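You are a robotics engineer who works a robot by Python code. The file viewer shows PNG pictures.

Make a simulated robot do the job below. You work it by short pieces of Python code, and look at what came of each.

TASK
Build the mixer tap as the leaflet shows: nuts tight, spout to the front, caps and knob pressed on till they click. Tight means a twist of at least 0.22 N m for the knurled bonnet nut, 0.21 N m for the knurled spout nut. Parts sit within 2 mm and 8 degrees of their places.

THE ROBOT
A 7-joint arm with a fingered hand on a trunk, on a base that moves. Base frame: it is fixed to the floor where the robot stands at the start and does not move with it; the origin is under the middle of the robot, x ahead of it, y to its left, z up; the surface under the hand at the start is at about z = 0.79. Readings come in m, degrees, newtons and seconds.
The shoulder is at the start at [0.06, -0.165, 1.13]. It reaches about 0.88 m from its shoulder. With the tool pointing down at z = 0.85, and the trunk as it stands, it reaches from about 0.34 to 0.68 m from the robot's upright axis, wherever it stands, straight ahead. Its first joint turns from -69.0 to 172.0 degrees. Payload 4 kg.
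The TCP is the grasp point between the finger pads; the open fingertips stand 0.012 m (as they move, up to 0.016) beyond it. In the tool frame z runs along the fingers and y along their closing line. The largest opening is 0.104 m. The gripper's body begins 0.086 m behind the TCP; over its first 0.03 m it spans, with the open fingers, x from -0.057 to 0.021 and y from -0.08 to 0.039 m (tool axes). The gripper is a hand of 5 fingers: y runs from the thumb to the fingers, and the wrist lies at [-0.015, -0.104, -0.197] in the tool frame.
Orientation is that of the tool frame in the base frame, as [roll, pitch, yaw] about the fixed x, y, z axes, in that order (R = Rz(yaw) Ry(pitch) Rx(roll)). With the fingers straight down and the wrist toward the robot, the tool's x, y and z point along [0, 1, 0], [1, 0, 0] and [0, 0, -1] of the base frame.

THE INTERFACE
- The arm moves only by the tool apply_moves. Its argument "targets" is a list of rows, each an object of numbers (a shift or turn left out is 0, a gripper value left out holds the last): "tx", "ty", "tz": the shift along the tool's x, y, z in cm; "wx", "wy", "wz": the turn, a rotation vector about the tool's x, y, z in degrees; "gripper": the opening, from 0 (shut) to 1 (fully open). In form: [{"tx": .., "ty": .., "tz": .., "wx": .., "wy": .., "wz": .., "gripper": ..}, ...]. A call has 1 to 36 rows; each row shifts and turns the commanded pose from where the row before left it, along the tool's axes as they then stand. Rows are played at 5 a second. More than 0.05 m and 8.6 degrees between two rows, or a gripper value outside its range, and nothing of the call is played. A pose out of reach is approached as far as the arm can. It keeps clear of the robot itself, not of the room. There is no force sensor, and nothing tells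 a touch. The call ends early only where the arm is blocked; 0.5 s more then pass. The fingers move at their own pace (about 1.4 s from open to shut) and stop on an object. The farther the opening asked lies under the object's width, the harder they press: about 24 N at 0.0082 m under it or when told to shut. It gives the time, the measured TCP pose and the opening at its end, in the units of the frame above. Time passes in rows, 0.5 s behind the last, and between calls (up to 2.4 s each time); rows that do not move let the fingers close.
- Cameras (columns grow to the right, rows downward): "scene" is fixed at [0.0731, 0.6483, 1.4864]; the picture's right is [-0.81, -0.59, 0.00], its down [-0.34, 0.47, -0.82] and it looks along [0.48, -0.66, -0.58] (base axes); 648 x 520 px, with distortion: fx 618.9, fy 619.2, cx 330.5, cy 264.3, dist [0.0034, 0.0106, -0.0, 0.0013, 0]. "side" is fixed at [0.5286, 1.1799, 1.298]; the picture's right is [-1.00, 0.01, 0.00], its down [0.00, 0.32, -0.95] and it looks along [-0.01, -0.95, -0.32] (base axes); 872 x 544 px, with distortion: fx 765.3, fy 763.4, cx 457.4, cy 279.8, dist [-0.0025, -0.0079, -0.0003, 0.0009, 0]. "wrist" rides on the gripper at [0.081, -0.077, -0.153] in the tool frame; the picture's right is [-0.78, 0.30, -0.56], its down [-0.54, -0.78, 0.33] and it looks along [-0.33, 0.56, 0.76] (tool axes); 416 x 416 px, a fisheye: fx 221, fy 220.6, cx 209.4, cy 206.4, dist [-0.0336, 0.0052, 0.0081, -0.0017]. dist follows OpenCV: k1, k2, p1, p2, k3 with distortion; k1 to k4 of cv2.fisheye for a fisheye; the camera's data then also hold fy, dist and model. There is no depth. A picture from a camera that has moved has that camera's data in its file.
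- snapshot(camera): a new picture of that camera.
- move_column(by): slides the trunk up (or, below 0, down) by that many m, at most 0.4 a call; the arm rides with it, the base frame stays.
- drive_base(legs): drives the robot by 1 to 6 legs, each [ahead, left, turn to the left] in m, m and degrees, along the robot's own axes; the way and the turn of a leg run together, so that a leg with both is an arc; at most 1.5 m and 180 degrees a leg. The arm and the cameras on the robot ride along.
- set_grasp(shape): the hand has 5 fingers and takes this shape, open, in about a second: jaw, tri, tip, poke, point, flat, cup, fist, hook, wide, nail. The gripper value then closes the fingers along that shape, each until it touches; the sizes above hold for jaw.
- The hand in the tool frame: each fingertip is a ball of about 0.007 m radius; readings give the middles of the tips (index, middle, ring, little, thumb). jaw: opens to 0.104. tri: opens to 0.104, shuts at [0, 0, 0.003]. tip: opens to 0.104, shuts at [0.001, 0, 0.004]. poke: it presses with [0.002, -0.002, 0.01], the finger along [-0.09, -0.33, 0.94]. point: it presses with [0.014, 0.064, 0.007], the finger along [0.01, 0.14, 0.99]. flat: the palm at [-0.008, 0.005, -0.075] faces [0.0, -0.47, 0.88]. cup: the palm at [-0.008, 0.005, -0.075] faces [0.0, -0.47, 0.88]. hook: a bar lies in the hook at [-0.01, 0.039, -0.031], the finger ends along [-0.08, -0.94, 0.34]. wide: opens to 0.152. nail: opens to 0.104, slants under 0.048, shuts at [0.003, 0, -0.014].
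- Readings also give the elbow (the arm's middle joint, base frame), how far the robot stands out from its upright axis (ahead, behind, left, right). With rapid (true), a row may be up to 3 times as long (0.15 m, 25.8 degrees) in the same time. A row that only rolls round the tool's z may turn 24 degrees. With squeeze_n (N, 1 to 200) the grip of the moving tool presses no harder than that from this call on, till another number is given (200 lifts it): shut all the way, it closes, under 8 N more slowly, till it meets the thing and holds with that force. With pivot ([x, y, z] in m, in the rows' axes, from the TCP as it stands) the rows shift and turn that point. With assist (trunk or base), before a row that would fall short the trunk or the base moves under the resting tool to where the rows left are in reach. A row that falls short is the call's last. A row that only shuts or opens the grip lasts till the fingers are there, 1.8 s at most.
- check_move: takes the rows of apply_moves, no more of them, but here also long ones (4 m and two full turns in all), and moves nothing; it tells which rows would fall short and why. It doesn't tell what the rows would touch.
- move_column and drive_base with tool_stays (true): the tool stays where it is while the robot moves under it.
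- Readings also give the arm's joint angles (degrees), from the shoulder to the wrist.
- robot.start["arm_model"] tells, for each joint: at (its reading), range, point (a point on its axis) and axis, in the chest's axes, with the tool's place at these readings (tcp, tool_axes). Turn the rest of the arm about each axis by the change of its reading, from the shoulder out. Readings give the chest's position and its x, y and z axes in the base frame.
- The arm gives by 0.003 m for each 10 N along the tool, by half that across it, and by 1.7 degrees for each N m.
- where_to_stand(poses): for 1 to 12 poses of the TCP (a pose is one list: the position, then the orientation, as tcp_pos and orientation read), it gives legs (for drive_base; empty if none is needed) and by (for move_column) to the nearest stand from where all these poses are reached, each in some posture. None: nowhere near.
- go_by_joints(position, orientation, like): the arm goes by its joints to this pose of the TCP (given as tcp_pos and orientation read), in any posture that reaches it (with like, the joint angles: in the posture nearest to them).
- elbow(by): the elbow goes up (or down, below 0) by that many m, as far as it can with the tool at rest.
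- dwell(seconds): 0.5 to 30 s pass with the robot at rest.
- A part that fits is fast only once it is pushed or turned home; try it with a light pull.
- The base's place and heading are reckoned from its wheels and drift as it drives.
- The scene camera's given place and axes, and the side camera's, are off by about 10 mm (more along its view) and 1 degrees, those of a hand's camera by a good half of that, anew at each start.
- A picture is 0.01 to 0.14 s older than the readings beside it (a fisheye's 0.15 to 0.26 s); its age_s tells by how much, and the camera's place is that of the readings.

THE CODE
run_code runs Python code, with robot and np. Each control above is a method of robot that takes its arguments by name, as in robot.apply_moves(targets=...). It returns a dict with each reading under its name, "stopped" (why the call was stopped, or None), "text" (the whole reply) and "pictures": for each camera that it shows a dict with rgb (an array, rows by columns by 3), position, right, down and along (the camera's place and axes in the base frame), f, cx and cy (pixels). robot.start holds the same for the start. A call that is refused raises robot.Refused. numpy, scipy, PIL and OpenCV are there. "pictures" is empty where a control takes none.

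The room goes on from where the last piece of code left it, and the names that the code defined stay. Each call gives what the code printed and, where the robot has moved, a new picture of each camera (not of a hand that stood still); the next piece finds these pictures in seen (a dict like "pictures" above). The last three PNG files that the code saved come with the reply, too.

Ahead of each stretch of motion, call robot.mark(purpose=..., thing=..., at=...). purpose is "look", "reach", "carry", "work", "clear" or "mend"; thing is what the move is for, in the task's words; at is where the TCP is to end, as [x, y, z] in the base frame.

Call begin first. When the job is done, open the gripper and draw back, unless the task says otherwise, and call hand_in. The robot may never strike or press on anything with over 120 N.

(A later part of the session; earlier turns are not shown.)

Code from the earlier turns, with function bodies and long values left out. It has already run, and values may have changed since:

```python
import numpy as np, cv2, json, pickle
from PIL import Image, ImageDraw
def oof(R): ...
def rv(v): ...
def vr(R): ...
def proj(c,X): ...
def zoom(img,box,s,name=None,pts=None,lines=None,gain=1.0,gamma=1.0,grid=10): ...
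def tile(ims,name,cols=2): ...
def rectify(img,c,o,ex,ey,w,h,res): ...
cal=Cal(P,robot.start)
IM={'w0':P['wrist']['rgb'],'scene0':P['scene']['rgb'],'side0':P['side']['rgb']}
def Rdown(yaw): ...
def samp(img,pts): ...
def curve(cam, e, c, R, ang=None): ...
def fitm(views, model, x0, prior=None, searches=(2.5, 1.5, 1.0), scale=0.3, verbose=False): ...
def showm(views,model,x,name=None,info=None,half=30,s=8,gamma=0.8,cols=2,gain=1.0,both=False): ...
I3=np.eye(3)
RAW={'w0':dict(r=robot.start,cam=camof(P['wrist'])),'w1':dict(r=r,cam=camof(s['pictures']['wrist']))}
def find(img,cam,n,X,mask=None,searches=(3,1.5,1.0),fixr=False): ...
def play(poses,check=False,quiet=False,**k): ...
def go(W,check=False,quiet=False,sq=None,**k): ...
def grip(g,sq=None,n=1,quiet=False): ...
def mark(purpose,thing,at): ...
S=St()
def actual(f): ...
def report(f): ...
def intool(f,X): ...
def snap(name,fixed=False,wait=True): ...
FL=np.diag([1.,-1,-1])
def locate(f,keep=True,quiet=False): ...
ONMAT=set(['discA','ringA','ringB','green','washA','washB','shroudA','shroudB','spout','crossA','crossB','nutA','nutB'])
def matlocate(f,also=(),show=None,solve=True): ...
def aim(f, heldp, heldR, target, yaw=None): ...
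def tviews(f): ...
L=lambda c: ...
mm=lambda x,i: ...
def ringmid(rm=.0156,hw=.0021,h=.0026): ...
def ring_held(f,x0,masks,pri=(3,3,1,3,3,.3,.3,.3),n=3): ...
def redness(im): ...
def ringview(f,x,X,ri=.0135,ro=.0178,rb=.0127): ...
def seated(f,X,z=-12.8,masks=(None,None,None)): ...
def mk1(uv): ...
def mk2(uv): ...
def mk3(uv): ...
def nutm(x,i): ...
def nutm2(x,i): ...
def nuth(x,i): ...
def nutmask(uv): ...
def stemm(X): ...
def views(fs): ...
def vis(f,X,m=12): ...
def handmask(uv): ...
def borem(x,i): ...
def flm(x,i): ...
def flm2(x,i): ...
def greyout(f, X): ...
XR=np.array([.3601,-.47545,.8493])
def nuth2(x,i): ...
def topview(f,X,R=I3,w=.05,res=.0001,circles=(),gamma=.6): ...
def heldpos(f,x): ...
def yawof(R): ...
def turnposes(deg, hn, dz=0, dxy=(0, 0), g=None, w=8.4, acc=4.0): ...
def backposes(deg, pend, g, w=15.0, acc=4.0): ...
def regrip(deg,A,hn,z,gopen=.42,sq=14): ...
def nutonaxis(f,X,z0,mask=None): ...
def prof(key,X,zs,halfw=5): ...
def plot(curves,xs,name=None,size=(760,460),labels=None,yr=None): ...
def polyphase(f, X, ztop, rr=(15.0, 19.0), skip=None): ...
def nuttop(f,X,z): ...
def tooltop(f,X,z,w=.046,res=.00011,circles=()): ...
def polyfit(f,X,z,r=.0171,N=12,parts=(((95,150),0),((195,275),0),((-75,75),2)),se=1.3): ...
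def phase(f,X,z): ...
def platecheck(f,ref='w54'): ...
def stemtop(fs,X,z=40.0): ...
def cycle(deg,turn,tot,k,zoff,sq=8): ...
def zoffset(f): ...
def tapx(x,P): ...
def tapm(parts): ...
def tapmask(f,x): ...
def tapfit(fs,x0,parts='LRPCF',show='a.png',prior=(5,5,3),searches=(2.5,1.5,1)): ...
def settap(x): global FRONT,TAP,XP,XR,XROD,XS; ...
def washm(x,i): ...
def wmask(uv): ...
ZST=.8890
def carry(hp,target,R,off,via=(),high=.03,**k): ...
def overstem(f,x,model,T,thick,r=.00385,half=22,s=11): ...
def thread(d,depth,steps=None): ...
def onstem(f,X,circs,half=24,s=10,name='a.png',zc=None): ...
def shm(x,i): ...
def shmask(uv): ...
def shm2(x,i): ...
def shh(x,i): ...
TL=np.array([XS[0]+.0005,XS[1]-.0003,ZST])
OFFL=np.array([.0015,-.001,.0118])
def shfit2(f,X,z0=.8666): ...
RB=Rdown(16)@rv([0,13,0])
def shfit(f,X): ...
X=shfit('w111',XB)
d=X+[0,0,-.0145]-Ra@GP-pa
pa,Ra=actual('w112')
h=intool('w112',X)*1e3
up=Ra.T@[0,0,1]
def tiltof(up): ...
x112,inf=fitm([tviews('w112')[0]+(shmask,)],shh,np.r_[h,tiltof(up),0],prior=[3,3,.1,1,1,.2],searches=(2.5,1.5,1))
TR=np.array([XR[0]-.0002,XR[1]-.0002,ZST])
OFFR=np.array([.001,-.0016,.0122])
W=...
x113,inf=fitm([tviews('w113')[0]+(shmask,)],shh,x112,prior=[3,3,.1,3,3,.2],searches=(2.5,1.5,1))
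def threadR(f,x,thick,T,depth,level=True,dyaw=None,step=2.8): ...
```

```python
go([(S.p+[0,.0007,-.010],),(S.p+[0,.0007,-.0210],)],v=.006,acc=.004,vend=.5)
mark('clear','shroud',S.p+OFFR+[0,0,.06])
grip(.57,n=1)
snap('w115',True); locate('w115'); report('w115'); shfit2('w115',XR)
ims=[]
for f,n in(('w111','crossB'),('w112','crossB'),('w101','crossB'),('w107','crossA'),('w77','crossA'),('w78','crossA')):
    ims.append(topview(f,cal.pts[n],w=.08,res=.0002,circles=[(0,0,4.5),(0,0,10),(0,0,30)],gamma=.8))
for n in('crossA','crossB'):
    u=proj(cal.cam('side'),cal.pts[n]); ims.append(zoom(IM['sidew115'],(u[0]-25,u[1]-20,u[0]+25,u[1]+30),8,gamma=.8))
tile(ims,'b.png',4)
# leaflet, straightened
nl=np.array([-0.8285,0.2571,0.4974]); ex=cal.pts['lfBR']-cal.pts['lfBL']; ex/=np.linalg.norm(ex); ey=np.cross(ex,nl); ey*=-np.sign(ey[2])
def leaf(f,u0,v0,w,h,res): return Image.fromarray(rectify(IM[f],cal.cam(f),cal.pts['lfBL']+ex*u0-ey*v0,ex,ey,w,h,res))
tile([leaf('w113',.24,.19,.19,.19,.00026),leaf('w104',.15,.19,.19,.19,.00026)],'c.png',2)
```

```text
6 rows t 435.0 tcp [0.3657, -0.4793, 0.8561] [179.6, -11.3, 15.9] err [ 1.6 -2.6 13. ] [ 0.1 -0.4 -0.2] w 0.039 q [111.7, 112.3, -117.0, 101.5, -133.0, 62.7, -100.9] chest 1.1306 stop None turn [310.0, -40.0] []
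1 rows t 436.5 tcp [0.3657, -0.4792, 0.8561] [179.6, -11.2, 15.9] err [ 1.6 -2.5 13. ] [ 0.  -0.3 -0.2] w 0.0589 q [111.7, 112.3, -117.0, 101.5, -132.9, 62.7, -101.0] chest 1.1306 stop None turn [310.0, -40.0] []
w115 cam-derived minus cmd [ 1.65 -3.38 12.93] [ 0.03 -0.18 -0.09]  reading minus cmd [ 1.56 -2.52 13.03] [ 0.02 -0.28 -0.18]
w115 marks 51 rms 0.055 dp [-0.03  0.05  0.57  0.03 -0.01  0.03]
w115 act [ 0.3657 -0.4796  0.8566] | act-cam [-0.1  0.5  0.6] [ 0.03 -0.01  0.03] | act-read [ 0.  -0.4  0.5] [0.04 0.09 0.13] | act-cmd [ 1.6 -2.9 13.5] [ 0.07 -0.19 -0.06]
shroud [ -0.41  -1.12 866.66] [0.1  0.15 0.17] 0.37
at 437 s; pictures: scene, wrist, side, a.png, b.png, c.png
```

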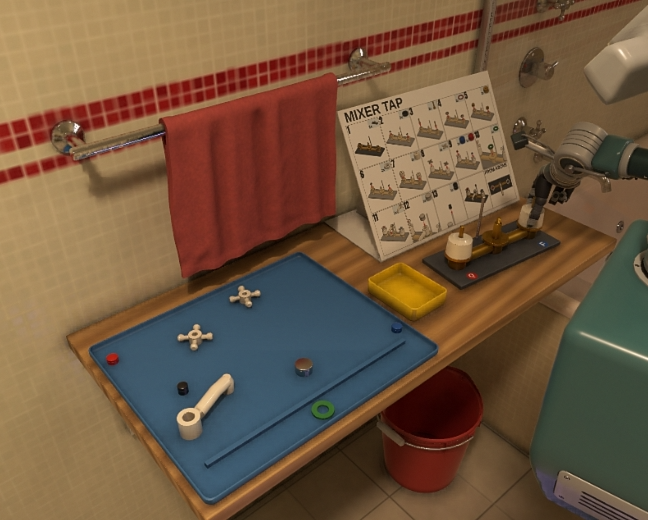

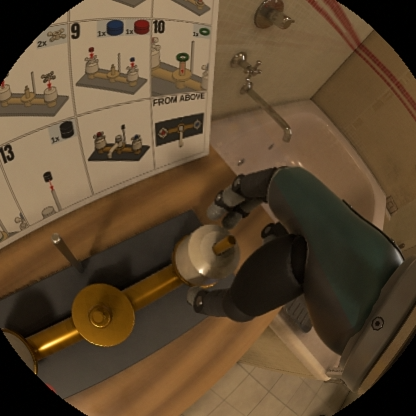

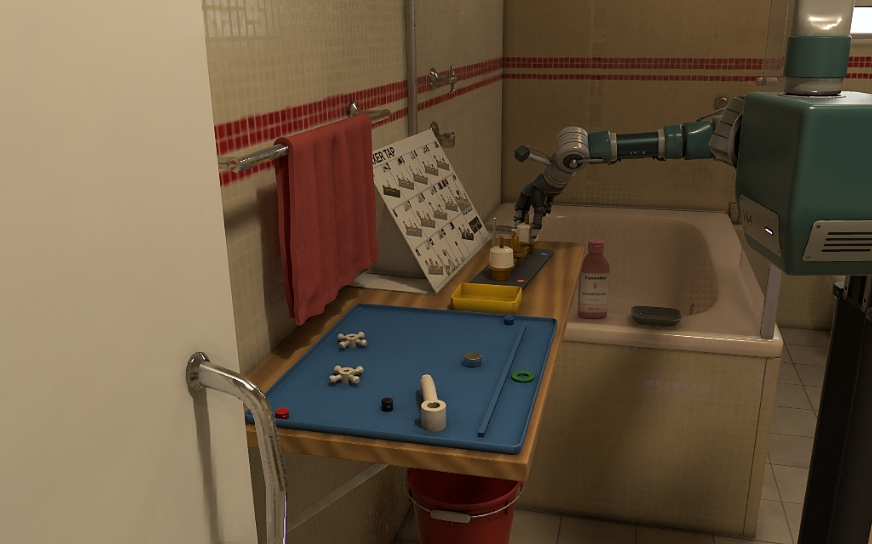

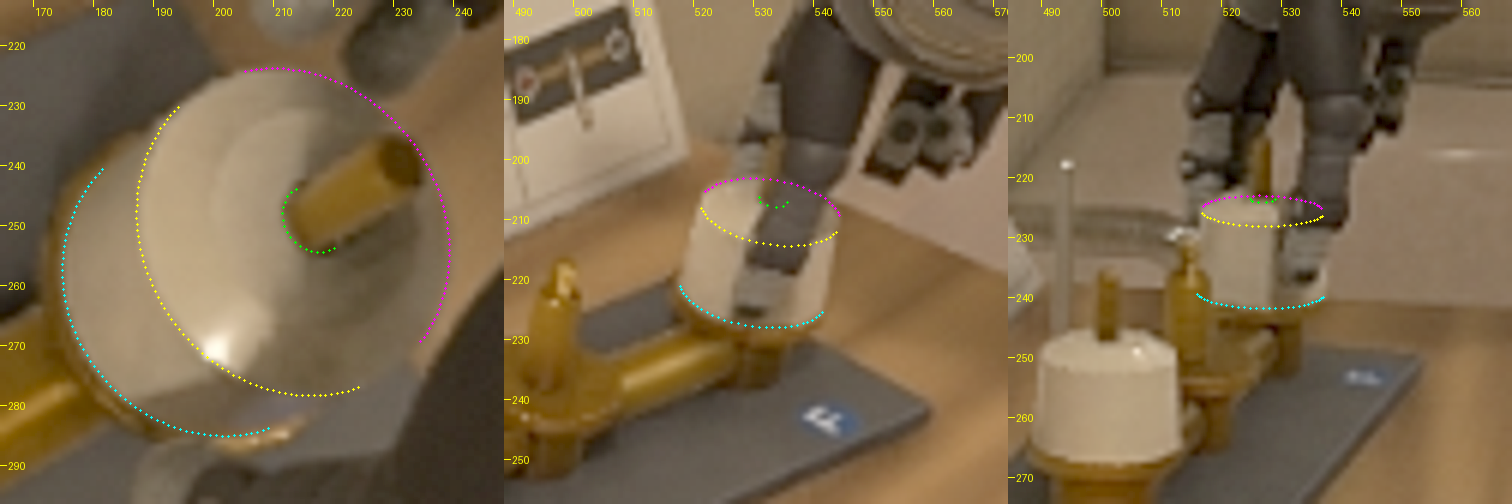

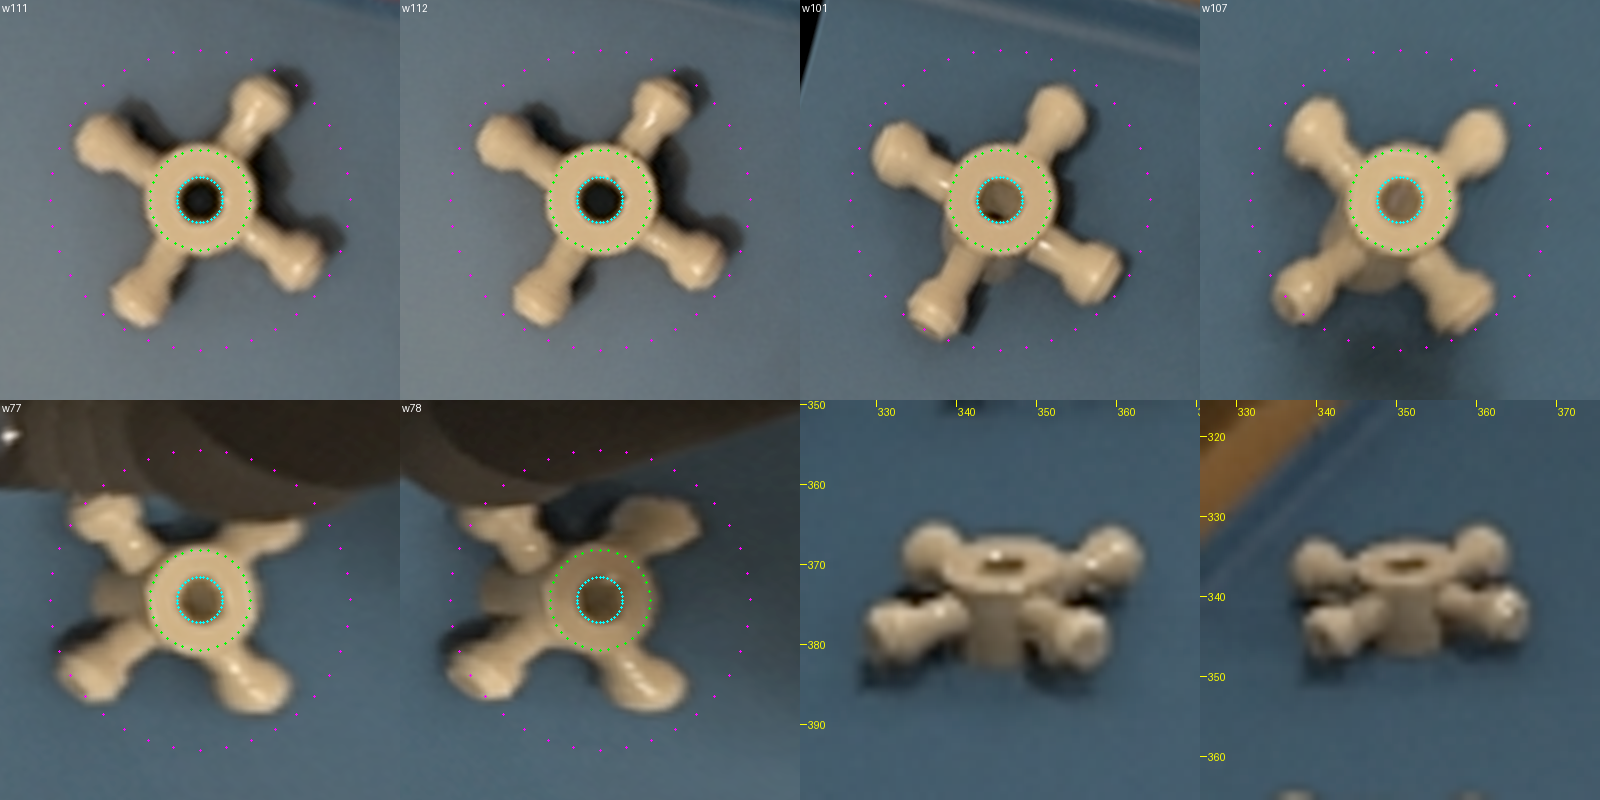

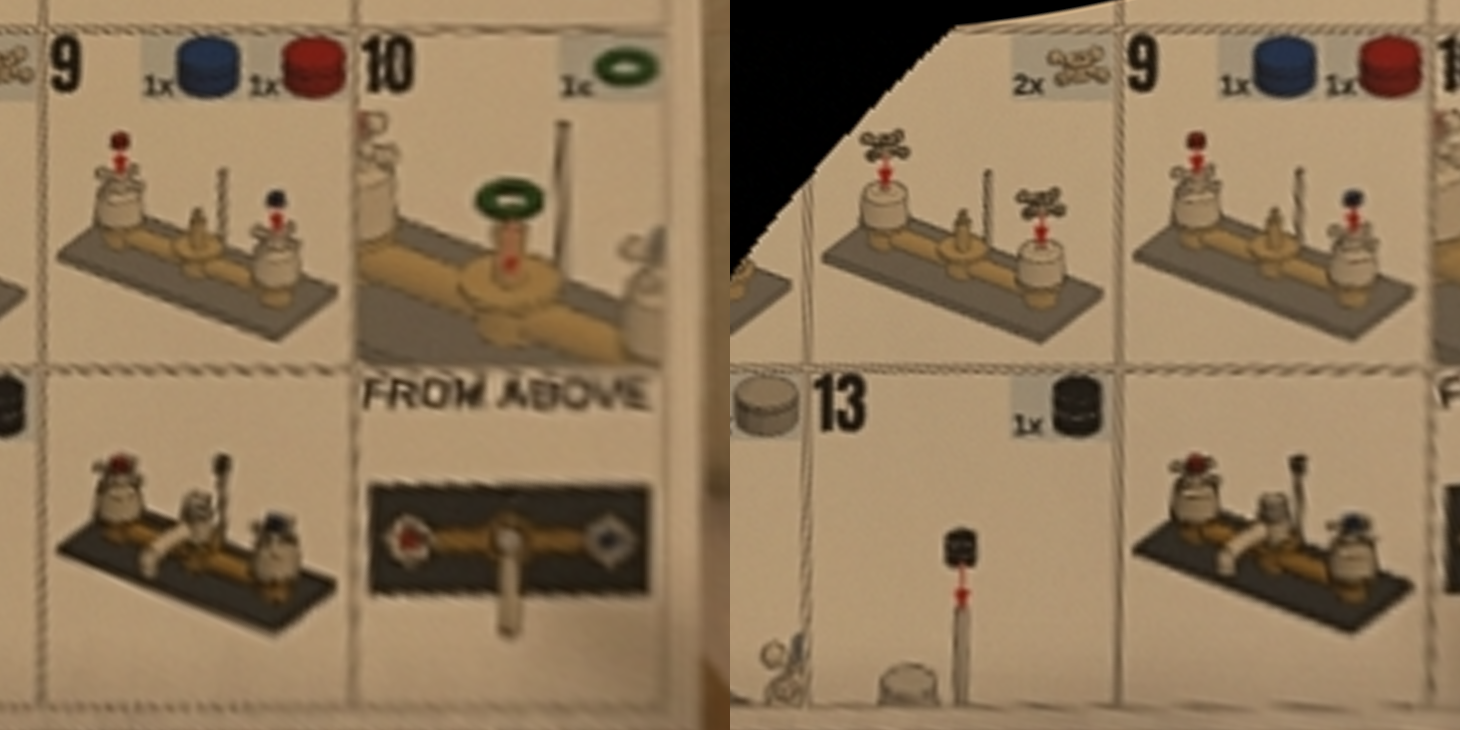

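```python
def crossang(f,X,dz=-.0048,rb=.0225,R=I3,cam=None):
    # azimuth of the arms (mod 90) from the bright balls on a ring
    c=cam or cal.cam(f); A=np.radians(np.arange(0,360,1.)); r=np.arange(rb-.004,rb+.0041,.001)
    P=X+np.stack([np.cos(A)[:,None]*r,np.sin(A)[:,None]*r,0*A[:,None]*r+dz],2)@R.T
    I=samp(IM[f],proj(c,P.reshape(-1,3)).reshape(P.shape[:2]+(2,))); w=np.clip((I[...,0]-I[...,2])/(I.sum(2)+20)*12+.3,0,1).mean(1)
    z=(w*np.exp(4j*A)).sum(); return np.degrees(np.angle(z))/4%90,abs(z)/w.sum()
for f,n in(('w111','crossB'),('w112','crossB'),('w101','crossB'),('w107','crossA'),('w106','crossA'),('w13','crossA')): print(f,n,crossang(f,cal.pts[n]))
XA=cal.pts['crossA']; RA=Rdown(85.5); GT=np.array([.9,-.5,3.2])*1e-3; OFFM=np.array([0.0028,-.0016,.0122])
grasp=XA+[0,0,-.0055]-RA@GT; hov=grasp+[0,0,.036]-OFFM
mark('reach','cross handle',grasp)
W=[(S.p+[0,0,.055],),(S.p+[0.005,.05,.078],Rdown(22)@rv([0,7,0])),(np.array([.42,-.17,.925]),Rdown(35)),(np.array([.58,.1,.90]),Rdown(72)),(hov+[-.012,-.003,.03],RA),(hov,)]
c=go(W,check=True,blend=.03,v=.045)
if 'every row' in c['text']:
    go(W,blend=.03,v=.045)
    S.r=robot.set_grasp(shape='tip'); S.g=1.0
    snap('w116',True,wait=False); matlocate('w116',also=['crossA'],solve=False)
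    X,x,inf,m=find(IM['w116'],cal.cam('w116'),'crossA',XA); pa,Ra=actual('w116'); d=X+[0,0,-.0055]-Ra@GT-pa; print((X-XA)*1e3,d*1e3,crossang('w116',X),yawof(Ra))
    Image.fromarray(IM['w116']).resize((832,832),Image.BICUBIC).save('a.png')
```

```text
w111 crossB (np.float64(58.27240456801772), np.float64(0.7493503233242108))
w112 crossB (np.float64(58.48654523391318), np.float64(0.7614625685986405))
w101 crossB (np.float64(58.107681135562544), np.float64(0.7999567333548758))
w107 crossA (np.float64(40.63198674051249), np.float64(0.7736296143174337))
w106 crossA (np.float64(40.92331947373597), np.float64(0.7865742158249664))
w13 crossA (np.float64(39.55302324759829), np.float64(0.617534402547947))
check: every row is in reach
fingertips at the last pose, as now bent (base frame): [[0.728, 0.16, 0.839], [0.727, 0.142, 0.839], [0.682, 0.13, 0.899], [0.68, 0.119, 0.905], [0.653, 0.156, 0.84]]
25 rows t 442.4 tcp [0.6912, 0.1529, 0.8438] [-179.9, -0.1, 85.2] err [ 3.2 -3.1 12.9] [ 0.1  0.1 -0.3] w 0.059 q [91.9, 20.5, -107.8, 79.0, -122.7, 60.3, -102.3] chest 1.1276 stop None turn [80.0, -40.0] []
w116 cam-derived minus cmd [ 4.21 -3.38 12.39] [ 0.09  0.09 -0.3 ]  reading minus cmd [ 3.17 -3.22 13.14] [ 0.   0.  -0.4]
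w116 {'crossA': ([0.8, 0.2], [4.46], np.float64(0.19))}
w116 too few marks 0
w116 act [0.691  0.1525 0.8435] | act-cam [-1.2 -0.1  0.3] [-0.    0.01  0.  ] | act-read [-0.2 -0.3 -0.5] [0.09 0.1  0.1 ] | act-cmd [ 3.  -3.5 12.7] [ 0.09  0.1  -0.3 ]
[0.0274 0.0068 0.    ] [ -0.1767   1.9116 -36.4644] (np.float64(40.59223859020389), np.float64(0.7948909229878979)) 85.19701949294341
at 443 s; pictures: scene, wrist, side, a.png
```

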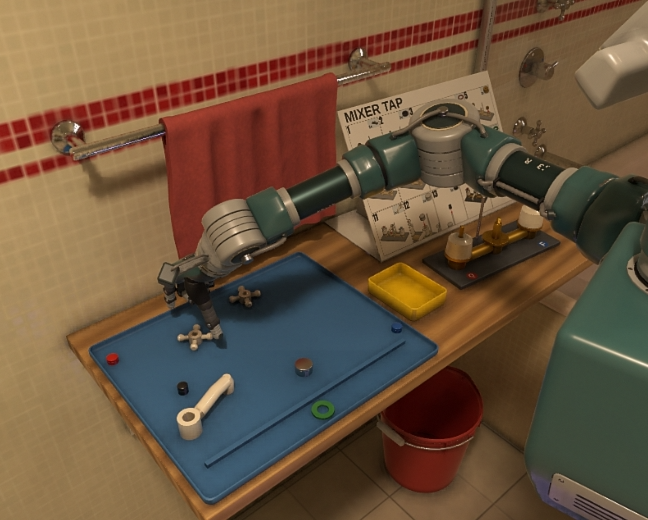

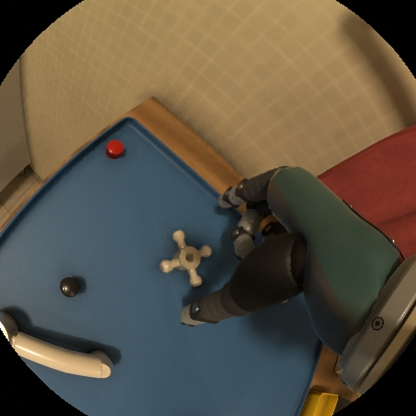

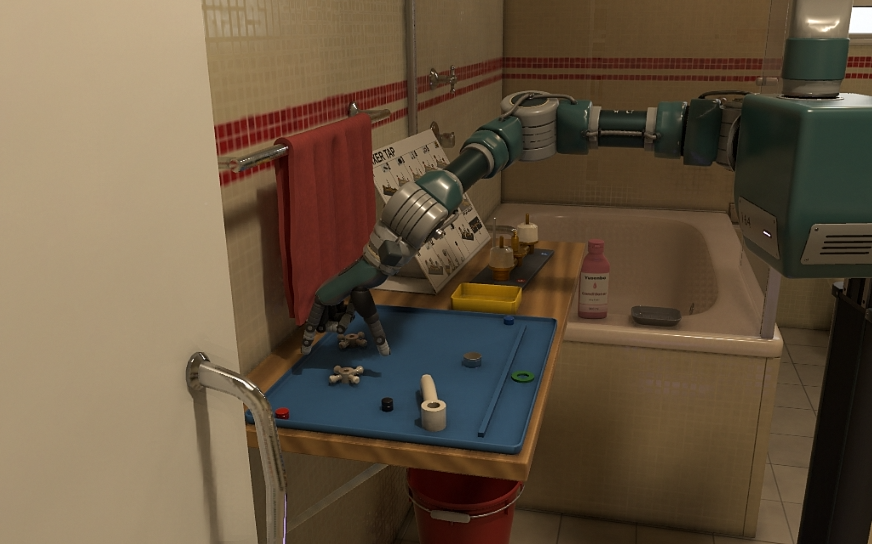

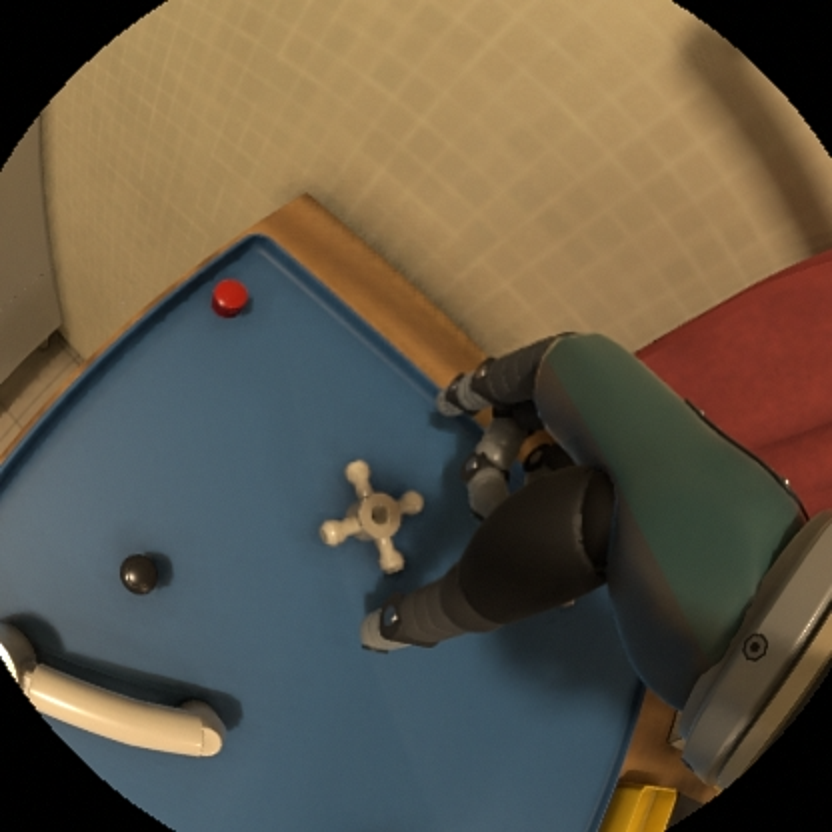

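```python
go([(S.p+d*[1,1,.5],None,.34),(S.p+d,None,.33)],v=.009,acc=.005)
print(S.r['fingertips'])
grip(0,sq=7,n=3); print(S.r['fingertips'])
snap('w117',True); ONMAT.discard('crossA')
pa,Ra=actual('w117'); h=intool('w117',X)*1e3; up=Ra.T@[0,0,1]; print(h,up)
def crh(x,i):
    c=np.array(x[:3])*1e-3; R=rv([x[3],x[4],0])@FL
    return c,R,[dict(r=x[5]*1e-3,z=0,pol=1),dict(r=x[6]*1e-3,z=0,pol=-1)]
x117,inf=fitm([tviews('w117')[0]],crh,np.r_[h,tiltof(up),4.5,11],prior=[3,3,.1,.5,.5,.3,.3],searches=(2.5,1.5,1)); print(x117.round(2),tiltof(up),inf['sd'].round(2),inf['rms'],inf['per'])
tile(showm(tviews('w117'),crh,x117,half=38,s=6,gamma=.6,both=True),'a.png',2)
```

```text
6 rows t 445.0 tcp [0.6914, 0.1552, 0.8075] [-180.0, 0.0, 85.1] err [ 3.6 -2.7 13.1] [ 0.   0.  -0.4] w 0.0395 q [88.4, 19.0, -109.1, 76.5, -125.9, 57.8, -100.3] chest 1.1276 stop None turn [80.0, -40.0] []
[[0.0, 0.0244, 0.0035], [-0.0093, -0.0038, -0.047], [-0.0247, -0.0073, -0.0557], [-0.036, -0.0075, -0.0621], [0.0001, -0.028, 0.0031]]
3 rows t 446.9 tcp [0.6913, 0.1554, 0.8078] [-180.0, 0.0, 85.1] err [ 3.5 -2.5 13.4] [ 0.   0.  -0.4] w 0.0156 q [88.4, 18.9, -109.1, 76.5, -125.9, 57.8, -100.3] chest 1.1276 stop None turn [80.0, -40.0] []
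[[0.0014, 0.0129, 0.0037], [-0.0087, -0.003, -0.055], [-0.0252, -0.0071, -0.0628], [-0.0356, -0.0089, -0.0678], [0.0, -0.019, 0.003]]
w117 cam-derived minus cmd [ 3.57 -0.82 11.75] [ 0.16  0.17 -0.23]  reading minus cmd [ 3.45 -2.54 13.5 ] [ 0.   0.  -0.4]
[-0.9584 -0.8648 -2.3381] [ 0.0025 -0.0033 -1.    ]
[-1.77 -2.4  -2.34  0.19 -1.88  3.93 10.85] [-0.1864 -0.1433] [0.12 0.12 0.13 1.19 1.33 0.15 0.11] 0.31642888700890404 [(0, 0, 30, 0.0), (0, 1, 68, -0.02)]
at 447 s; pictures: scene, wrist, side, a.png
```

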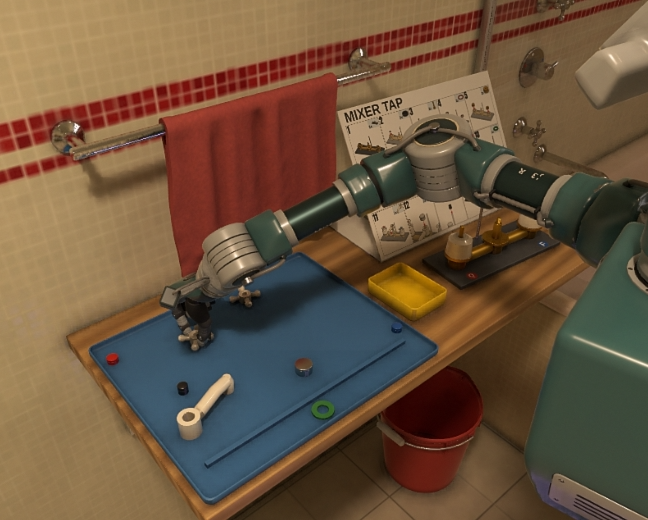

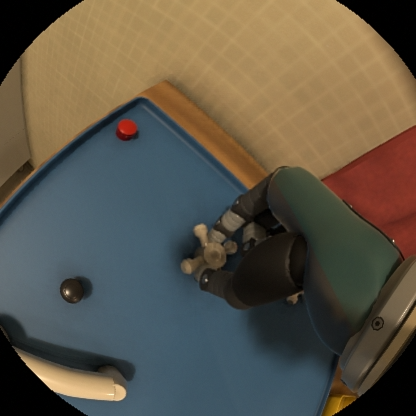

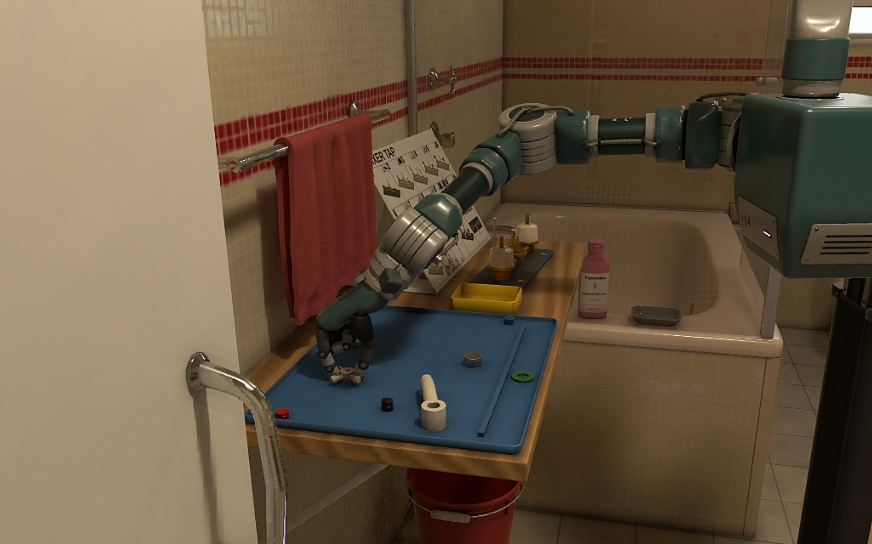

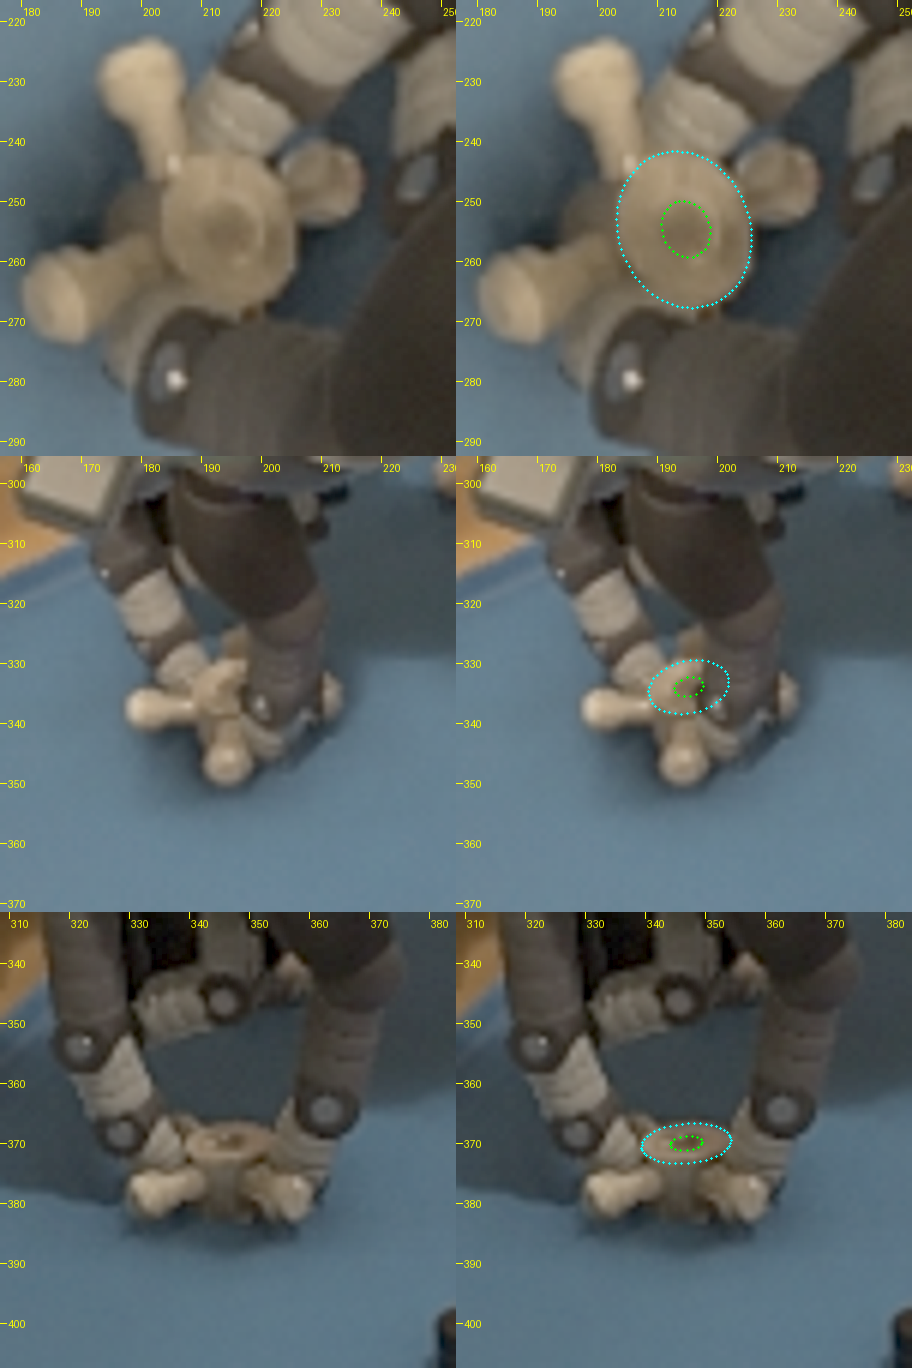

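```python
def crossmodel(V,frameR,geo=None):
    # V: list of (img,cam,mask); returns expanded views and the model; x=[c(3),tx,ty,az,rball,rb,dz]
    VV=[];K=[]
    for j,v in enumerate(V):
        for k in range(5):
            if k==4 and v[1]['model']!='fisheye': continue
            VV.append(v); K.append(k)
    def m(x,i):
        c=np.array(x[:3])*1e-3; R=rv([x[3],x[4],0])@frameR@rv([0,0,x[5]]); k=K[i]; rball,rb,dz=(np.array(x[6:9]) if geo is None else geo)*1e-3
        if k==4: return c,R,[dict(r=.0045,z=0,a=(-90,90),pol=1),dict(r=.0109,z=0,pol=-1,wt=.7)]
        a=R@rv([0,0,90*k])[:,0]; b=c+a*rb+R[:,2]*dz; n=VV[i][1]['pos']-b; n/=np.linalg.norm(n); e1=a-n*(a@n); e1/=np.linalg.norm(e1)
        Rb=np.stack([e1,np.cross(n,e1),n],1)
        return b+e1*-1e-7,Rb,[dict(r=rball,z=0,a=(-115,115))]
    return VV,m
def crossshow(V,VV,m,x,half=38,s=6):
    ims=[]
    for v in V:
        L=[]
        for i,w in enumerate(VV):
            if w is v: c,R,E=m(x,i); L+=[curve(v[1],e,c,R)[0] for e in E]
        A=np.concatenate(L); u=np.round((A.min(0)+A.max(0))/2); h=half if v[1]['model']=='fisheye' else int(half*.6); ss=s if v[1]['model']=='fisheye' else int(s/.6)
        ims.append(zoom(v[0],(u[0]-h,u[1]-h,u[0]+h,u[1]+h),ss,gamma=.65,lines=[A]))
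    return ims
V=[v+(None,) for v in views(['w111','w112','w101','scenew115','sidew115'])]
VV,m=crossmodel(V,I3)
xc,inf=fitm(VV,m,np.r_[cal.pts['crossB']*1e3,0,0,58.4,5.6,22.5,-4.8],prior=[1,1,.5,.05,.05,2,1,2,2],searches=(1.8,1.2,1)); print(xc.round(2),inf['sd'].round(2),inf['rms'])
tile(crossshow(V,VV,m,xc),'a.png',3); CG=xc[6:9].copy()
```

```text
[698.25  25.72 809.62  -0.     0.    58.16   5.68  23.14  -6.44] [0.04 0.04 0.18 0.07 0.07 0.11 0.04 0.07 0.2 ] 0.28393797234565415
at 447 s; pictures: a.png
```

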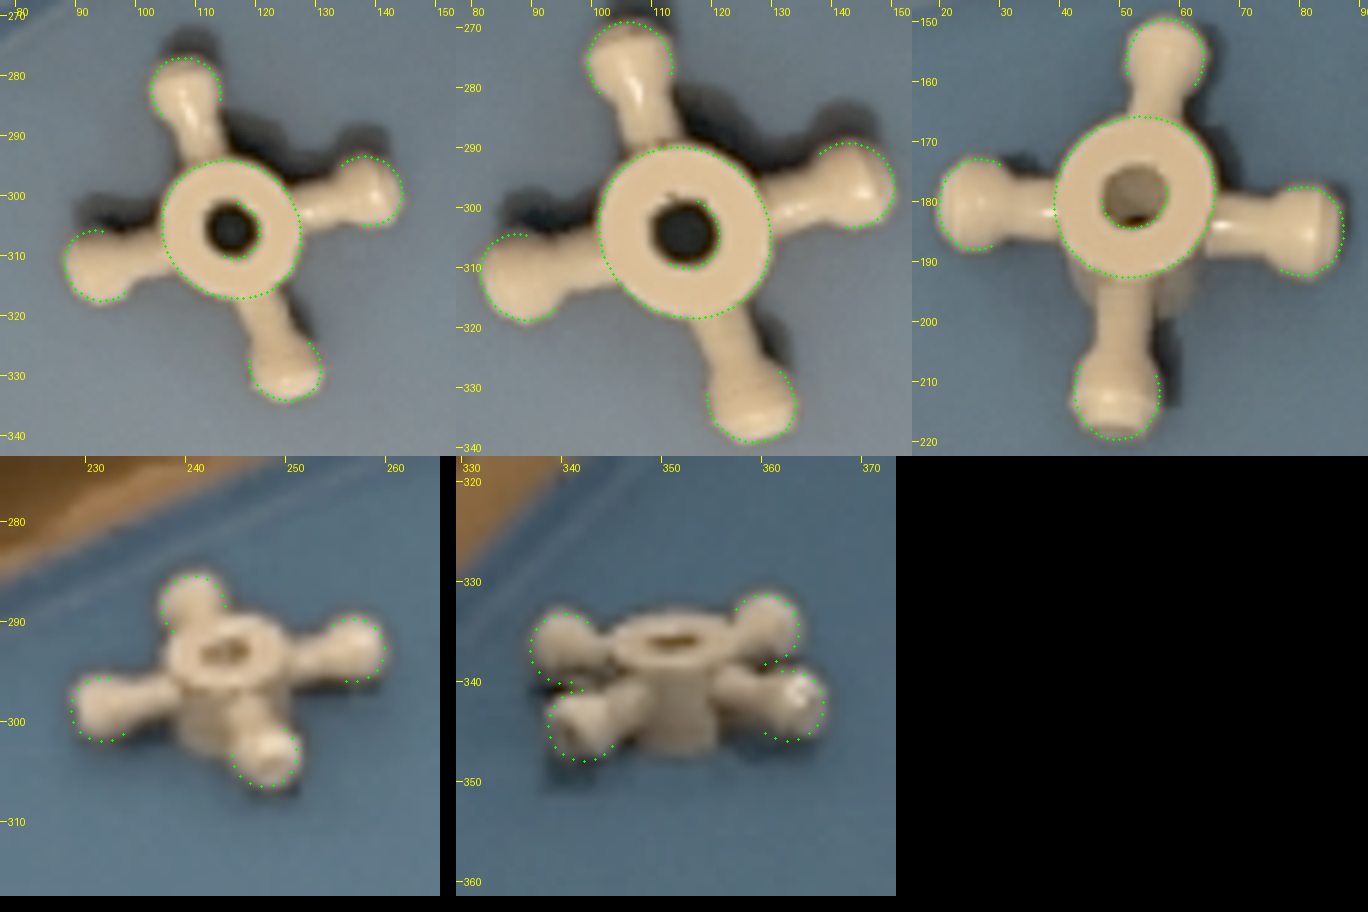

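```python
import inspect
print('S',S.p,oof(S.R),S.g); print('FL',FL, 'x117',x117,'CG',CG)
f='w117'
V=tviews(f)
Vm=[(V[0][0],V[0][1],handmask)]+[(v[0],v[1],None) for v in V[1:]]
Image.fromarray(IM[f]).resize((832,832),Image.BICUBIC).save('b.png')
pa,Ra=actual(f)
X=pa+Ra@(x117[:3]*1e-3); print('hub top world',X)
for k in ('scene','side'):
    print(k,crossang(k+f,X,cam=cal.cam(k)))
ims=[]
for (im,c) in views([f,'scene'+f,'side'+f]):
    u=proj(c,X); h=45 if c['model']=='fisheye' else 30
    ims.append(zoom(im,(u[0]-h,u[1]-h,u[0]+h,u[1]+h),int(450/(2*h)),gamma=.65))
tile(ims,'a.png',3)
```

```text
S [0.6878 0.1579 0.7944] [180.    0.   85.5] 0
FL [[ 1.  0.  0.]
 [ 0. -1.  0.]
 [ 0.  0. -1.]] x117 [-1.7685 -2.4031 -2.3365  0.1868 -1.877   3.9298 10.8454] CG [ 5.6767 23.137  -6.443 ]
hub top world [0.6888 0.1547 0.8094]
scene (np.float64(43.729106982490286), np.float64(0.18887351085958853))
side (np.float64(45.7895439274605), np.float64(0.08007392166670371))
at 447 s; pictures: b.png, a.png
```

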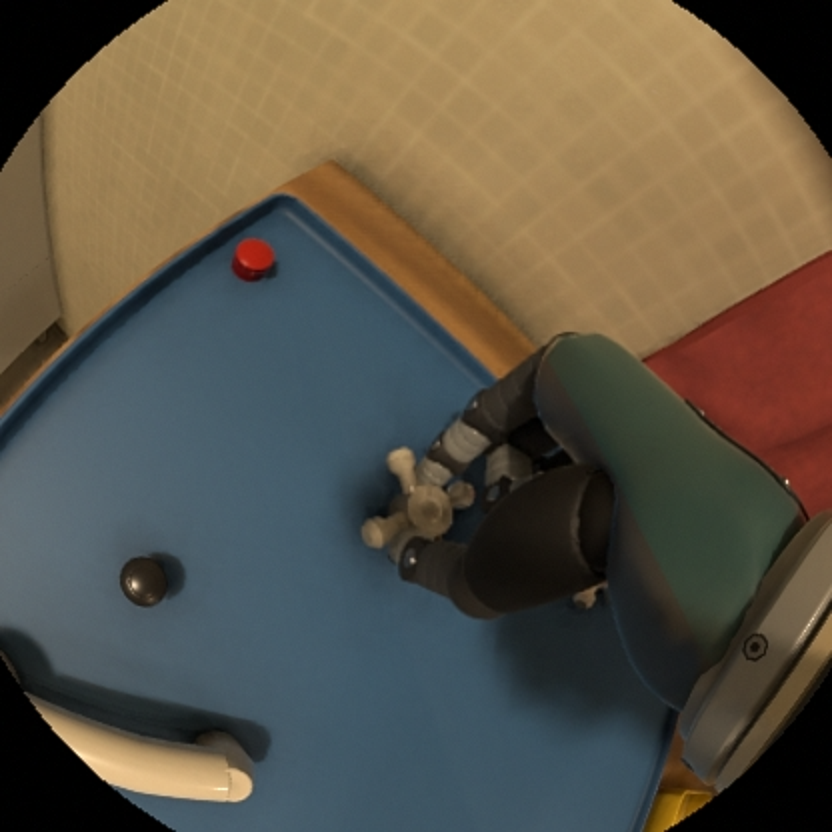

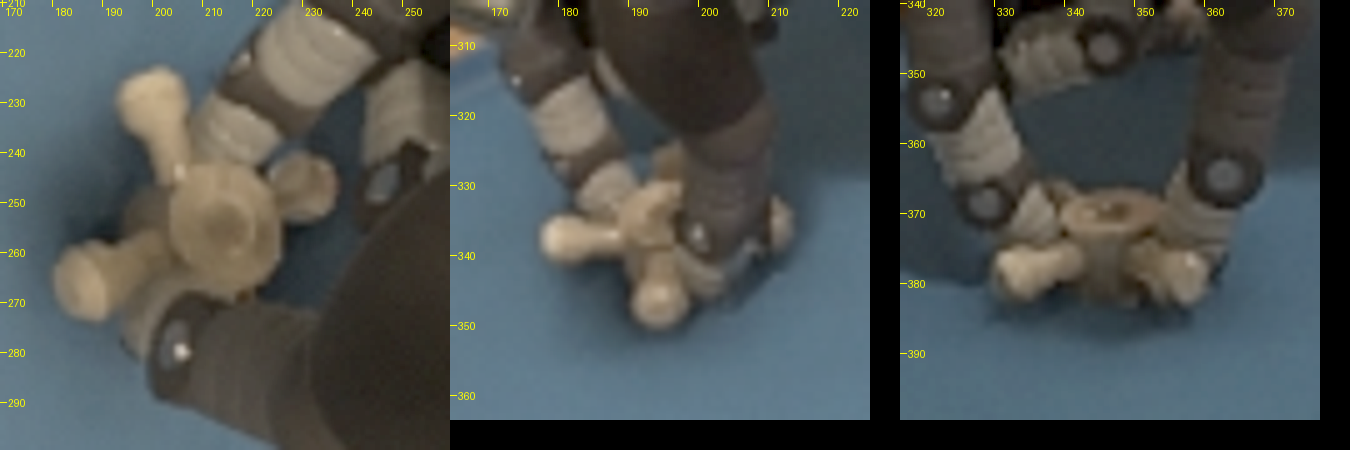

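```python
V=tviews(f)
polyT=np.array([(194,262),(200,262),(204,268),(225,268),(240,270),(240,310),(190,310)],np.int32)
def mk(uv): return np.array([cv2.pointPolygonTest(polyT,(float(u[0]),float(u[1])),True)<-0.5 for u in uv])
Vm=[(V[0][0],V[0][1],mk)]
best=None
for az0 in (35,45,55):
    VV,m=crossmodel(Vm,FL,CG)
    x,inf=fitm(VV,m,list(x117[:3])+[0,0,az0],prior=[2,2,2,4,4,20],searches=(3,2,1.2))
    print(az0,x.round(2),inf['sd'].round(2),round(inf['rms'],2),inf['per'])
    if best is None or inf['rms']<best[1]: best=(x,inf['rms'])
x=best[0]
V3=[(v[0],v[1],None) for v in V]
VV3,m3=crossmodel(V3,FL,CG)
tile(crossshow(V3,VV3,m3,x),'a.png',3)
```

```text
35 [-2.57 -1.62 -1.02  3.15 -2.79 37.77] [0.61 0.49 1.08 1.54 1.19 0.56] 0.36 [(0, 0, 21, -0.06), (2, 0, 14, -0.34), (3, 0, 15, -0.4), (4, 0, 17, 0.04), (4, 1, 71, 0.07)]
45 [-1.31 -2.95 -3.19 -1.14 -1.61 46.25] [0.33 0.28 0.66 0.79 0.61 0.3 ] 0.32 [(0, 0, 28, 0.09), (2, 0, 24, 0.15), (3, 0, 27, -0.13), (4, 0, 15, -0.33), (4, 1, 65, -0.16)]
55 [-2.18 -1.93 -1.74  1.49 -2.37 55.4 ] [0.51 0.42 0.91 1.06 0.88 0.39] 0.33 [(0, 0, 15, -0.55), (2, 0, 20, 0.02), (3, 0, 14, 0.28), (4, 0, 17, 0.0), (4, 1, 67, 0.01)]
at 447 s; pictures: a.png
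```

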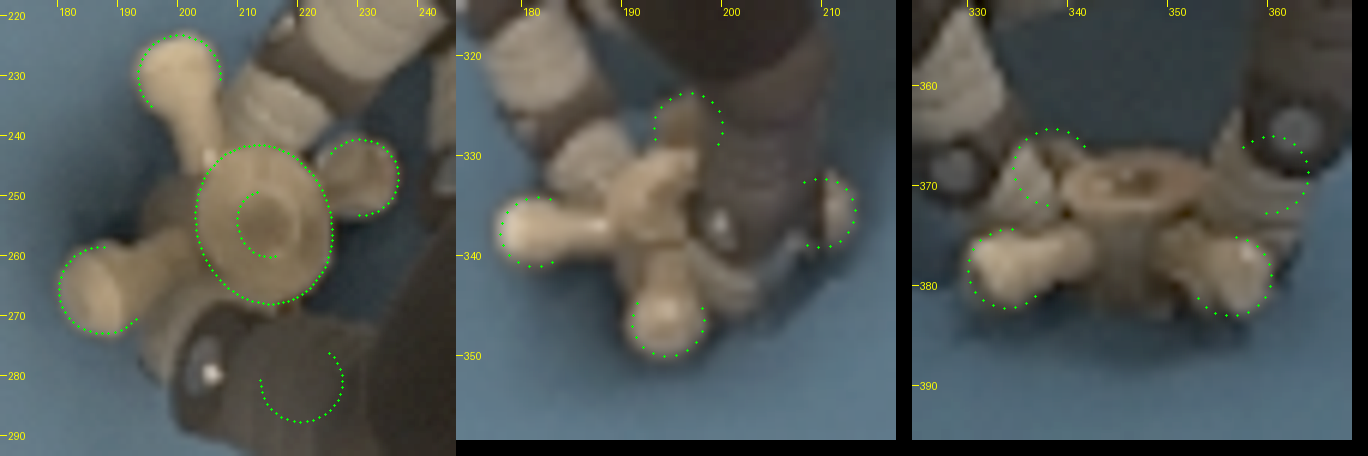

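```python
xA=best[0].copy(); print(xA)
print([k for k in IM if k.startswith('w')][-40:])
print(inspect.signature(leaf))
print('OFFL',OFFL,'OFFR',OFFR,'OFFM',OFFM,'TL',TL,'TR',TR,'ZST',ZST)
print([ (k,v) for k,v in RAW['w117']['r'].items() if k!='text'])
Image.fromarray(IM['scenew117']).save('a.png'); Image.fromarray(IM['sidew117']).save('b.png')
```

```text
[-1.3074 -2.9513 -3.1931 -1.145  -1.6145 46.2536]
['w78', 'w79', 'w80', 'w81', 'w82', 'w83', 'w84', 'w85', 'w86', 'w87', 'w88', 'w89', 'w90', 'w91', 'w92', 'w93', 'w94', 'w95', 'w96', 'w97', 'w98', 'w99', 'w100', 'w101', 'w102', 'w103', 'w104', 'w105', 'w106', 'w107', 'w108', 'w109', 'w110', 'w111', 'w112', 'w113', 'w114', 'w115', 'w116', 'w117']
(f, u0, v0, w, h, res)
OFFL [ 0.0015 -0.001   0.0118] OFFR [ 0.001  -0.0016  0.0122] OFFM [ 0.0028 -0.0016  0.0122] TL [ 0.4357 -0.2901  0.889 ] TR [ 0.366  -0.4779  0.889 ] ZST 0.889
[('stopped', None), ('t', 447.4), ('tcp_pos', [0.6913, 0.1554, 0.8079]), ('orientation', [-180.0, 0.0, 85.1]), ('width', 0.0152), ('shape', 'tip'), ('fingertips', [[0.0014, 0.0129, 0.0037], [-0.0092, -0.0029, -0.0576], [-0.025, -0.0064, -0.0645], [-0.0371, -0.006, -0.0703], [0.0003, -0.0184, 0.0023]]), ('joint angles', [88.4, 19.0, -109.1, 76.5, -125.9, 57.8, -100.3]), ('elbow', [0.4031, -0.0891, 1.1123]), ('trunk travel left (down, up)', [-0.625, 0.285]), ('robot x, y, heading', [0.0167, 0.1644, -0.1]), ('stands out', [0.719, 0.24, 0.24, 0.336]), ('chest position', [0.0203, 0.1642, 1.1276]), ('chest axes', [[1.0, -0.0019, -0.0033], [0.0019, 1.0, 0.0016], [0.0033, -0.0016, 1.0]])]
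at 447 s; pictures: a.png, b.png
```

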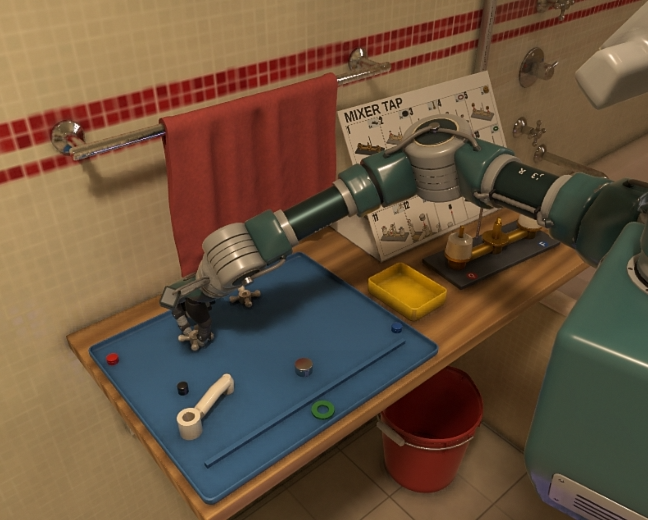

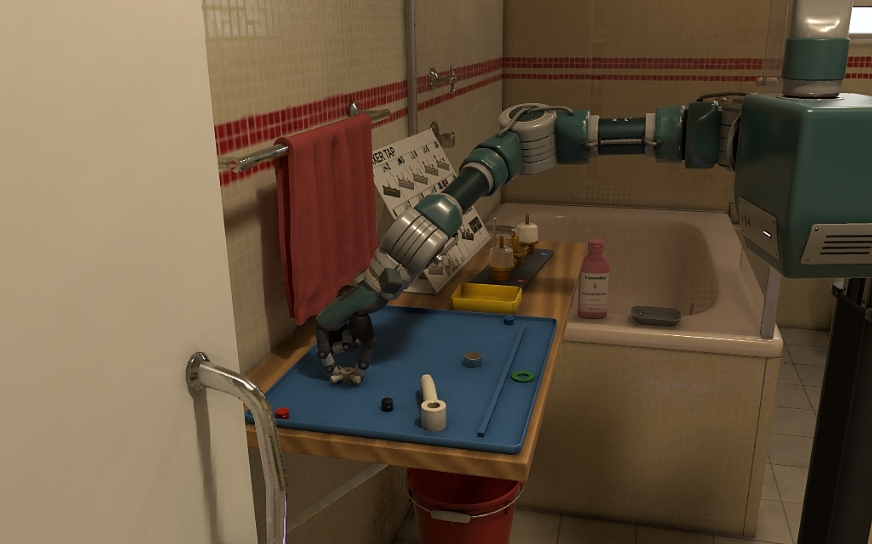

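```python
import dis
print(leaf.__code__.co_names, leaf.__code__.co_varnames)
for f_ in ['w113','w114','w115','w105','w103']:
    print(f_, RAW[f_]['cmd'][0], oof(RAW[f_]['cmd'][1]).round(1))
tile([Image.fromarray(IM[k]).resize((624,624),Image.BICUBIC) for k in ['w113','w115','w105','w103']],'a.png',2)
```

```text
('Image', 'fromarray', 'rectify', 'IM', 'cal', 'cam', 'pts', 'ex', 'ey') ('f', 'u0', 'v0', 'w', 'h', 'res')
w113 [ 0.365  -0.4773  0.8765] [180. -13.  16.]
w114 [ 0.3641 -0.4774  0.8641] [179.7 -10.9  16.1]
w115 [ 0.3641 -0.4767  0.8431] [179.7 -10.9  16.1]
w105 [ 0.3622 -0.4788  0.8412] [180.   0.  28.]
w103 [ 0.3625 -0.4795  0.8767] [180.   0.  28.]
at 447 s; pictures: a.png
```

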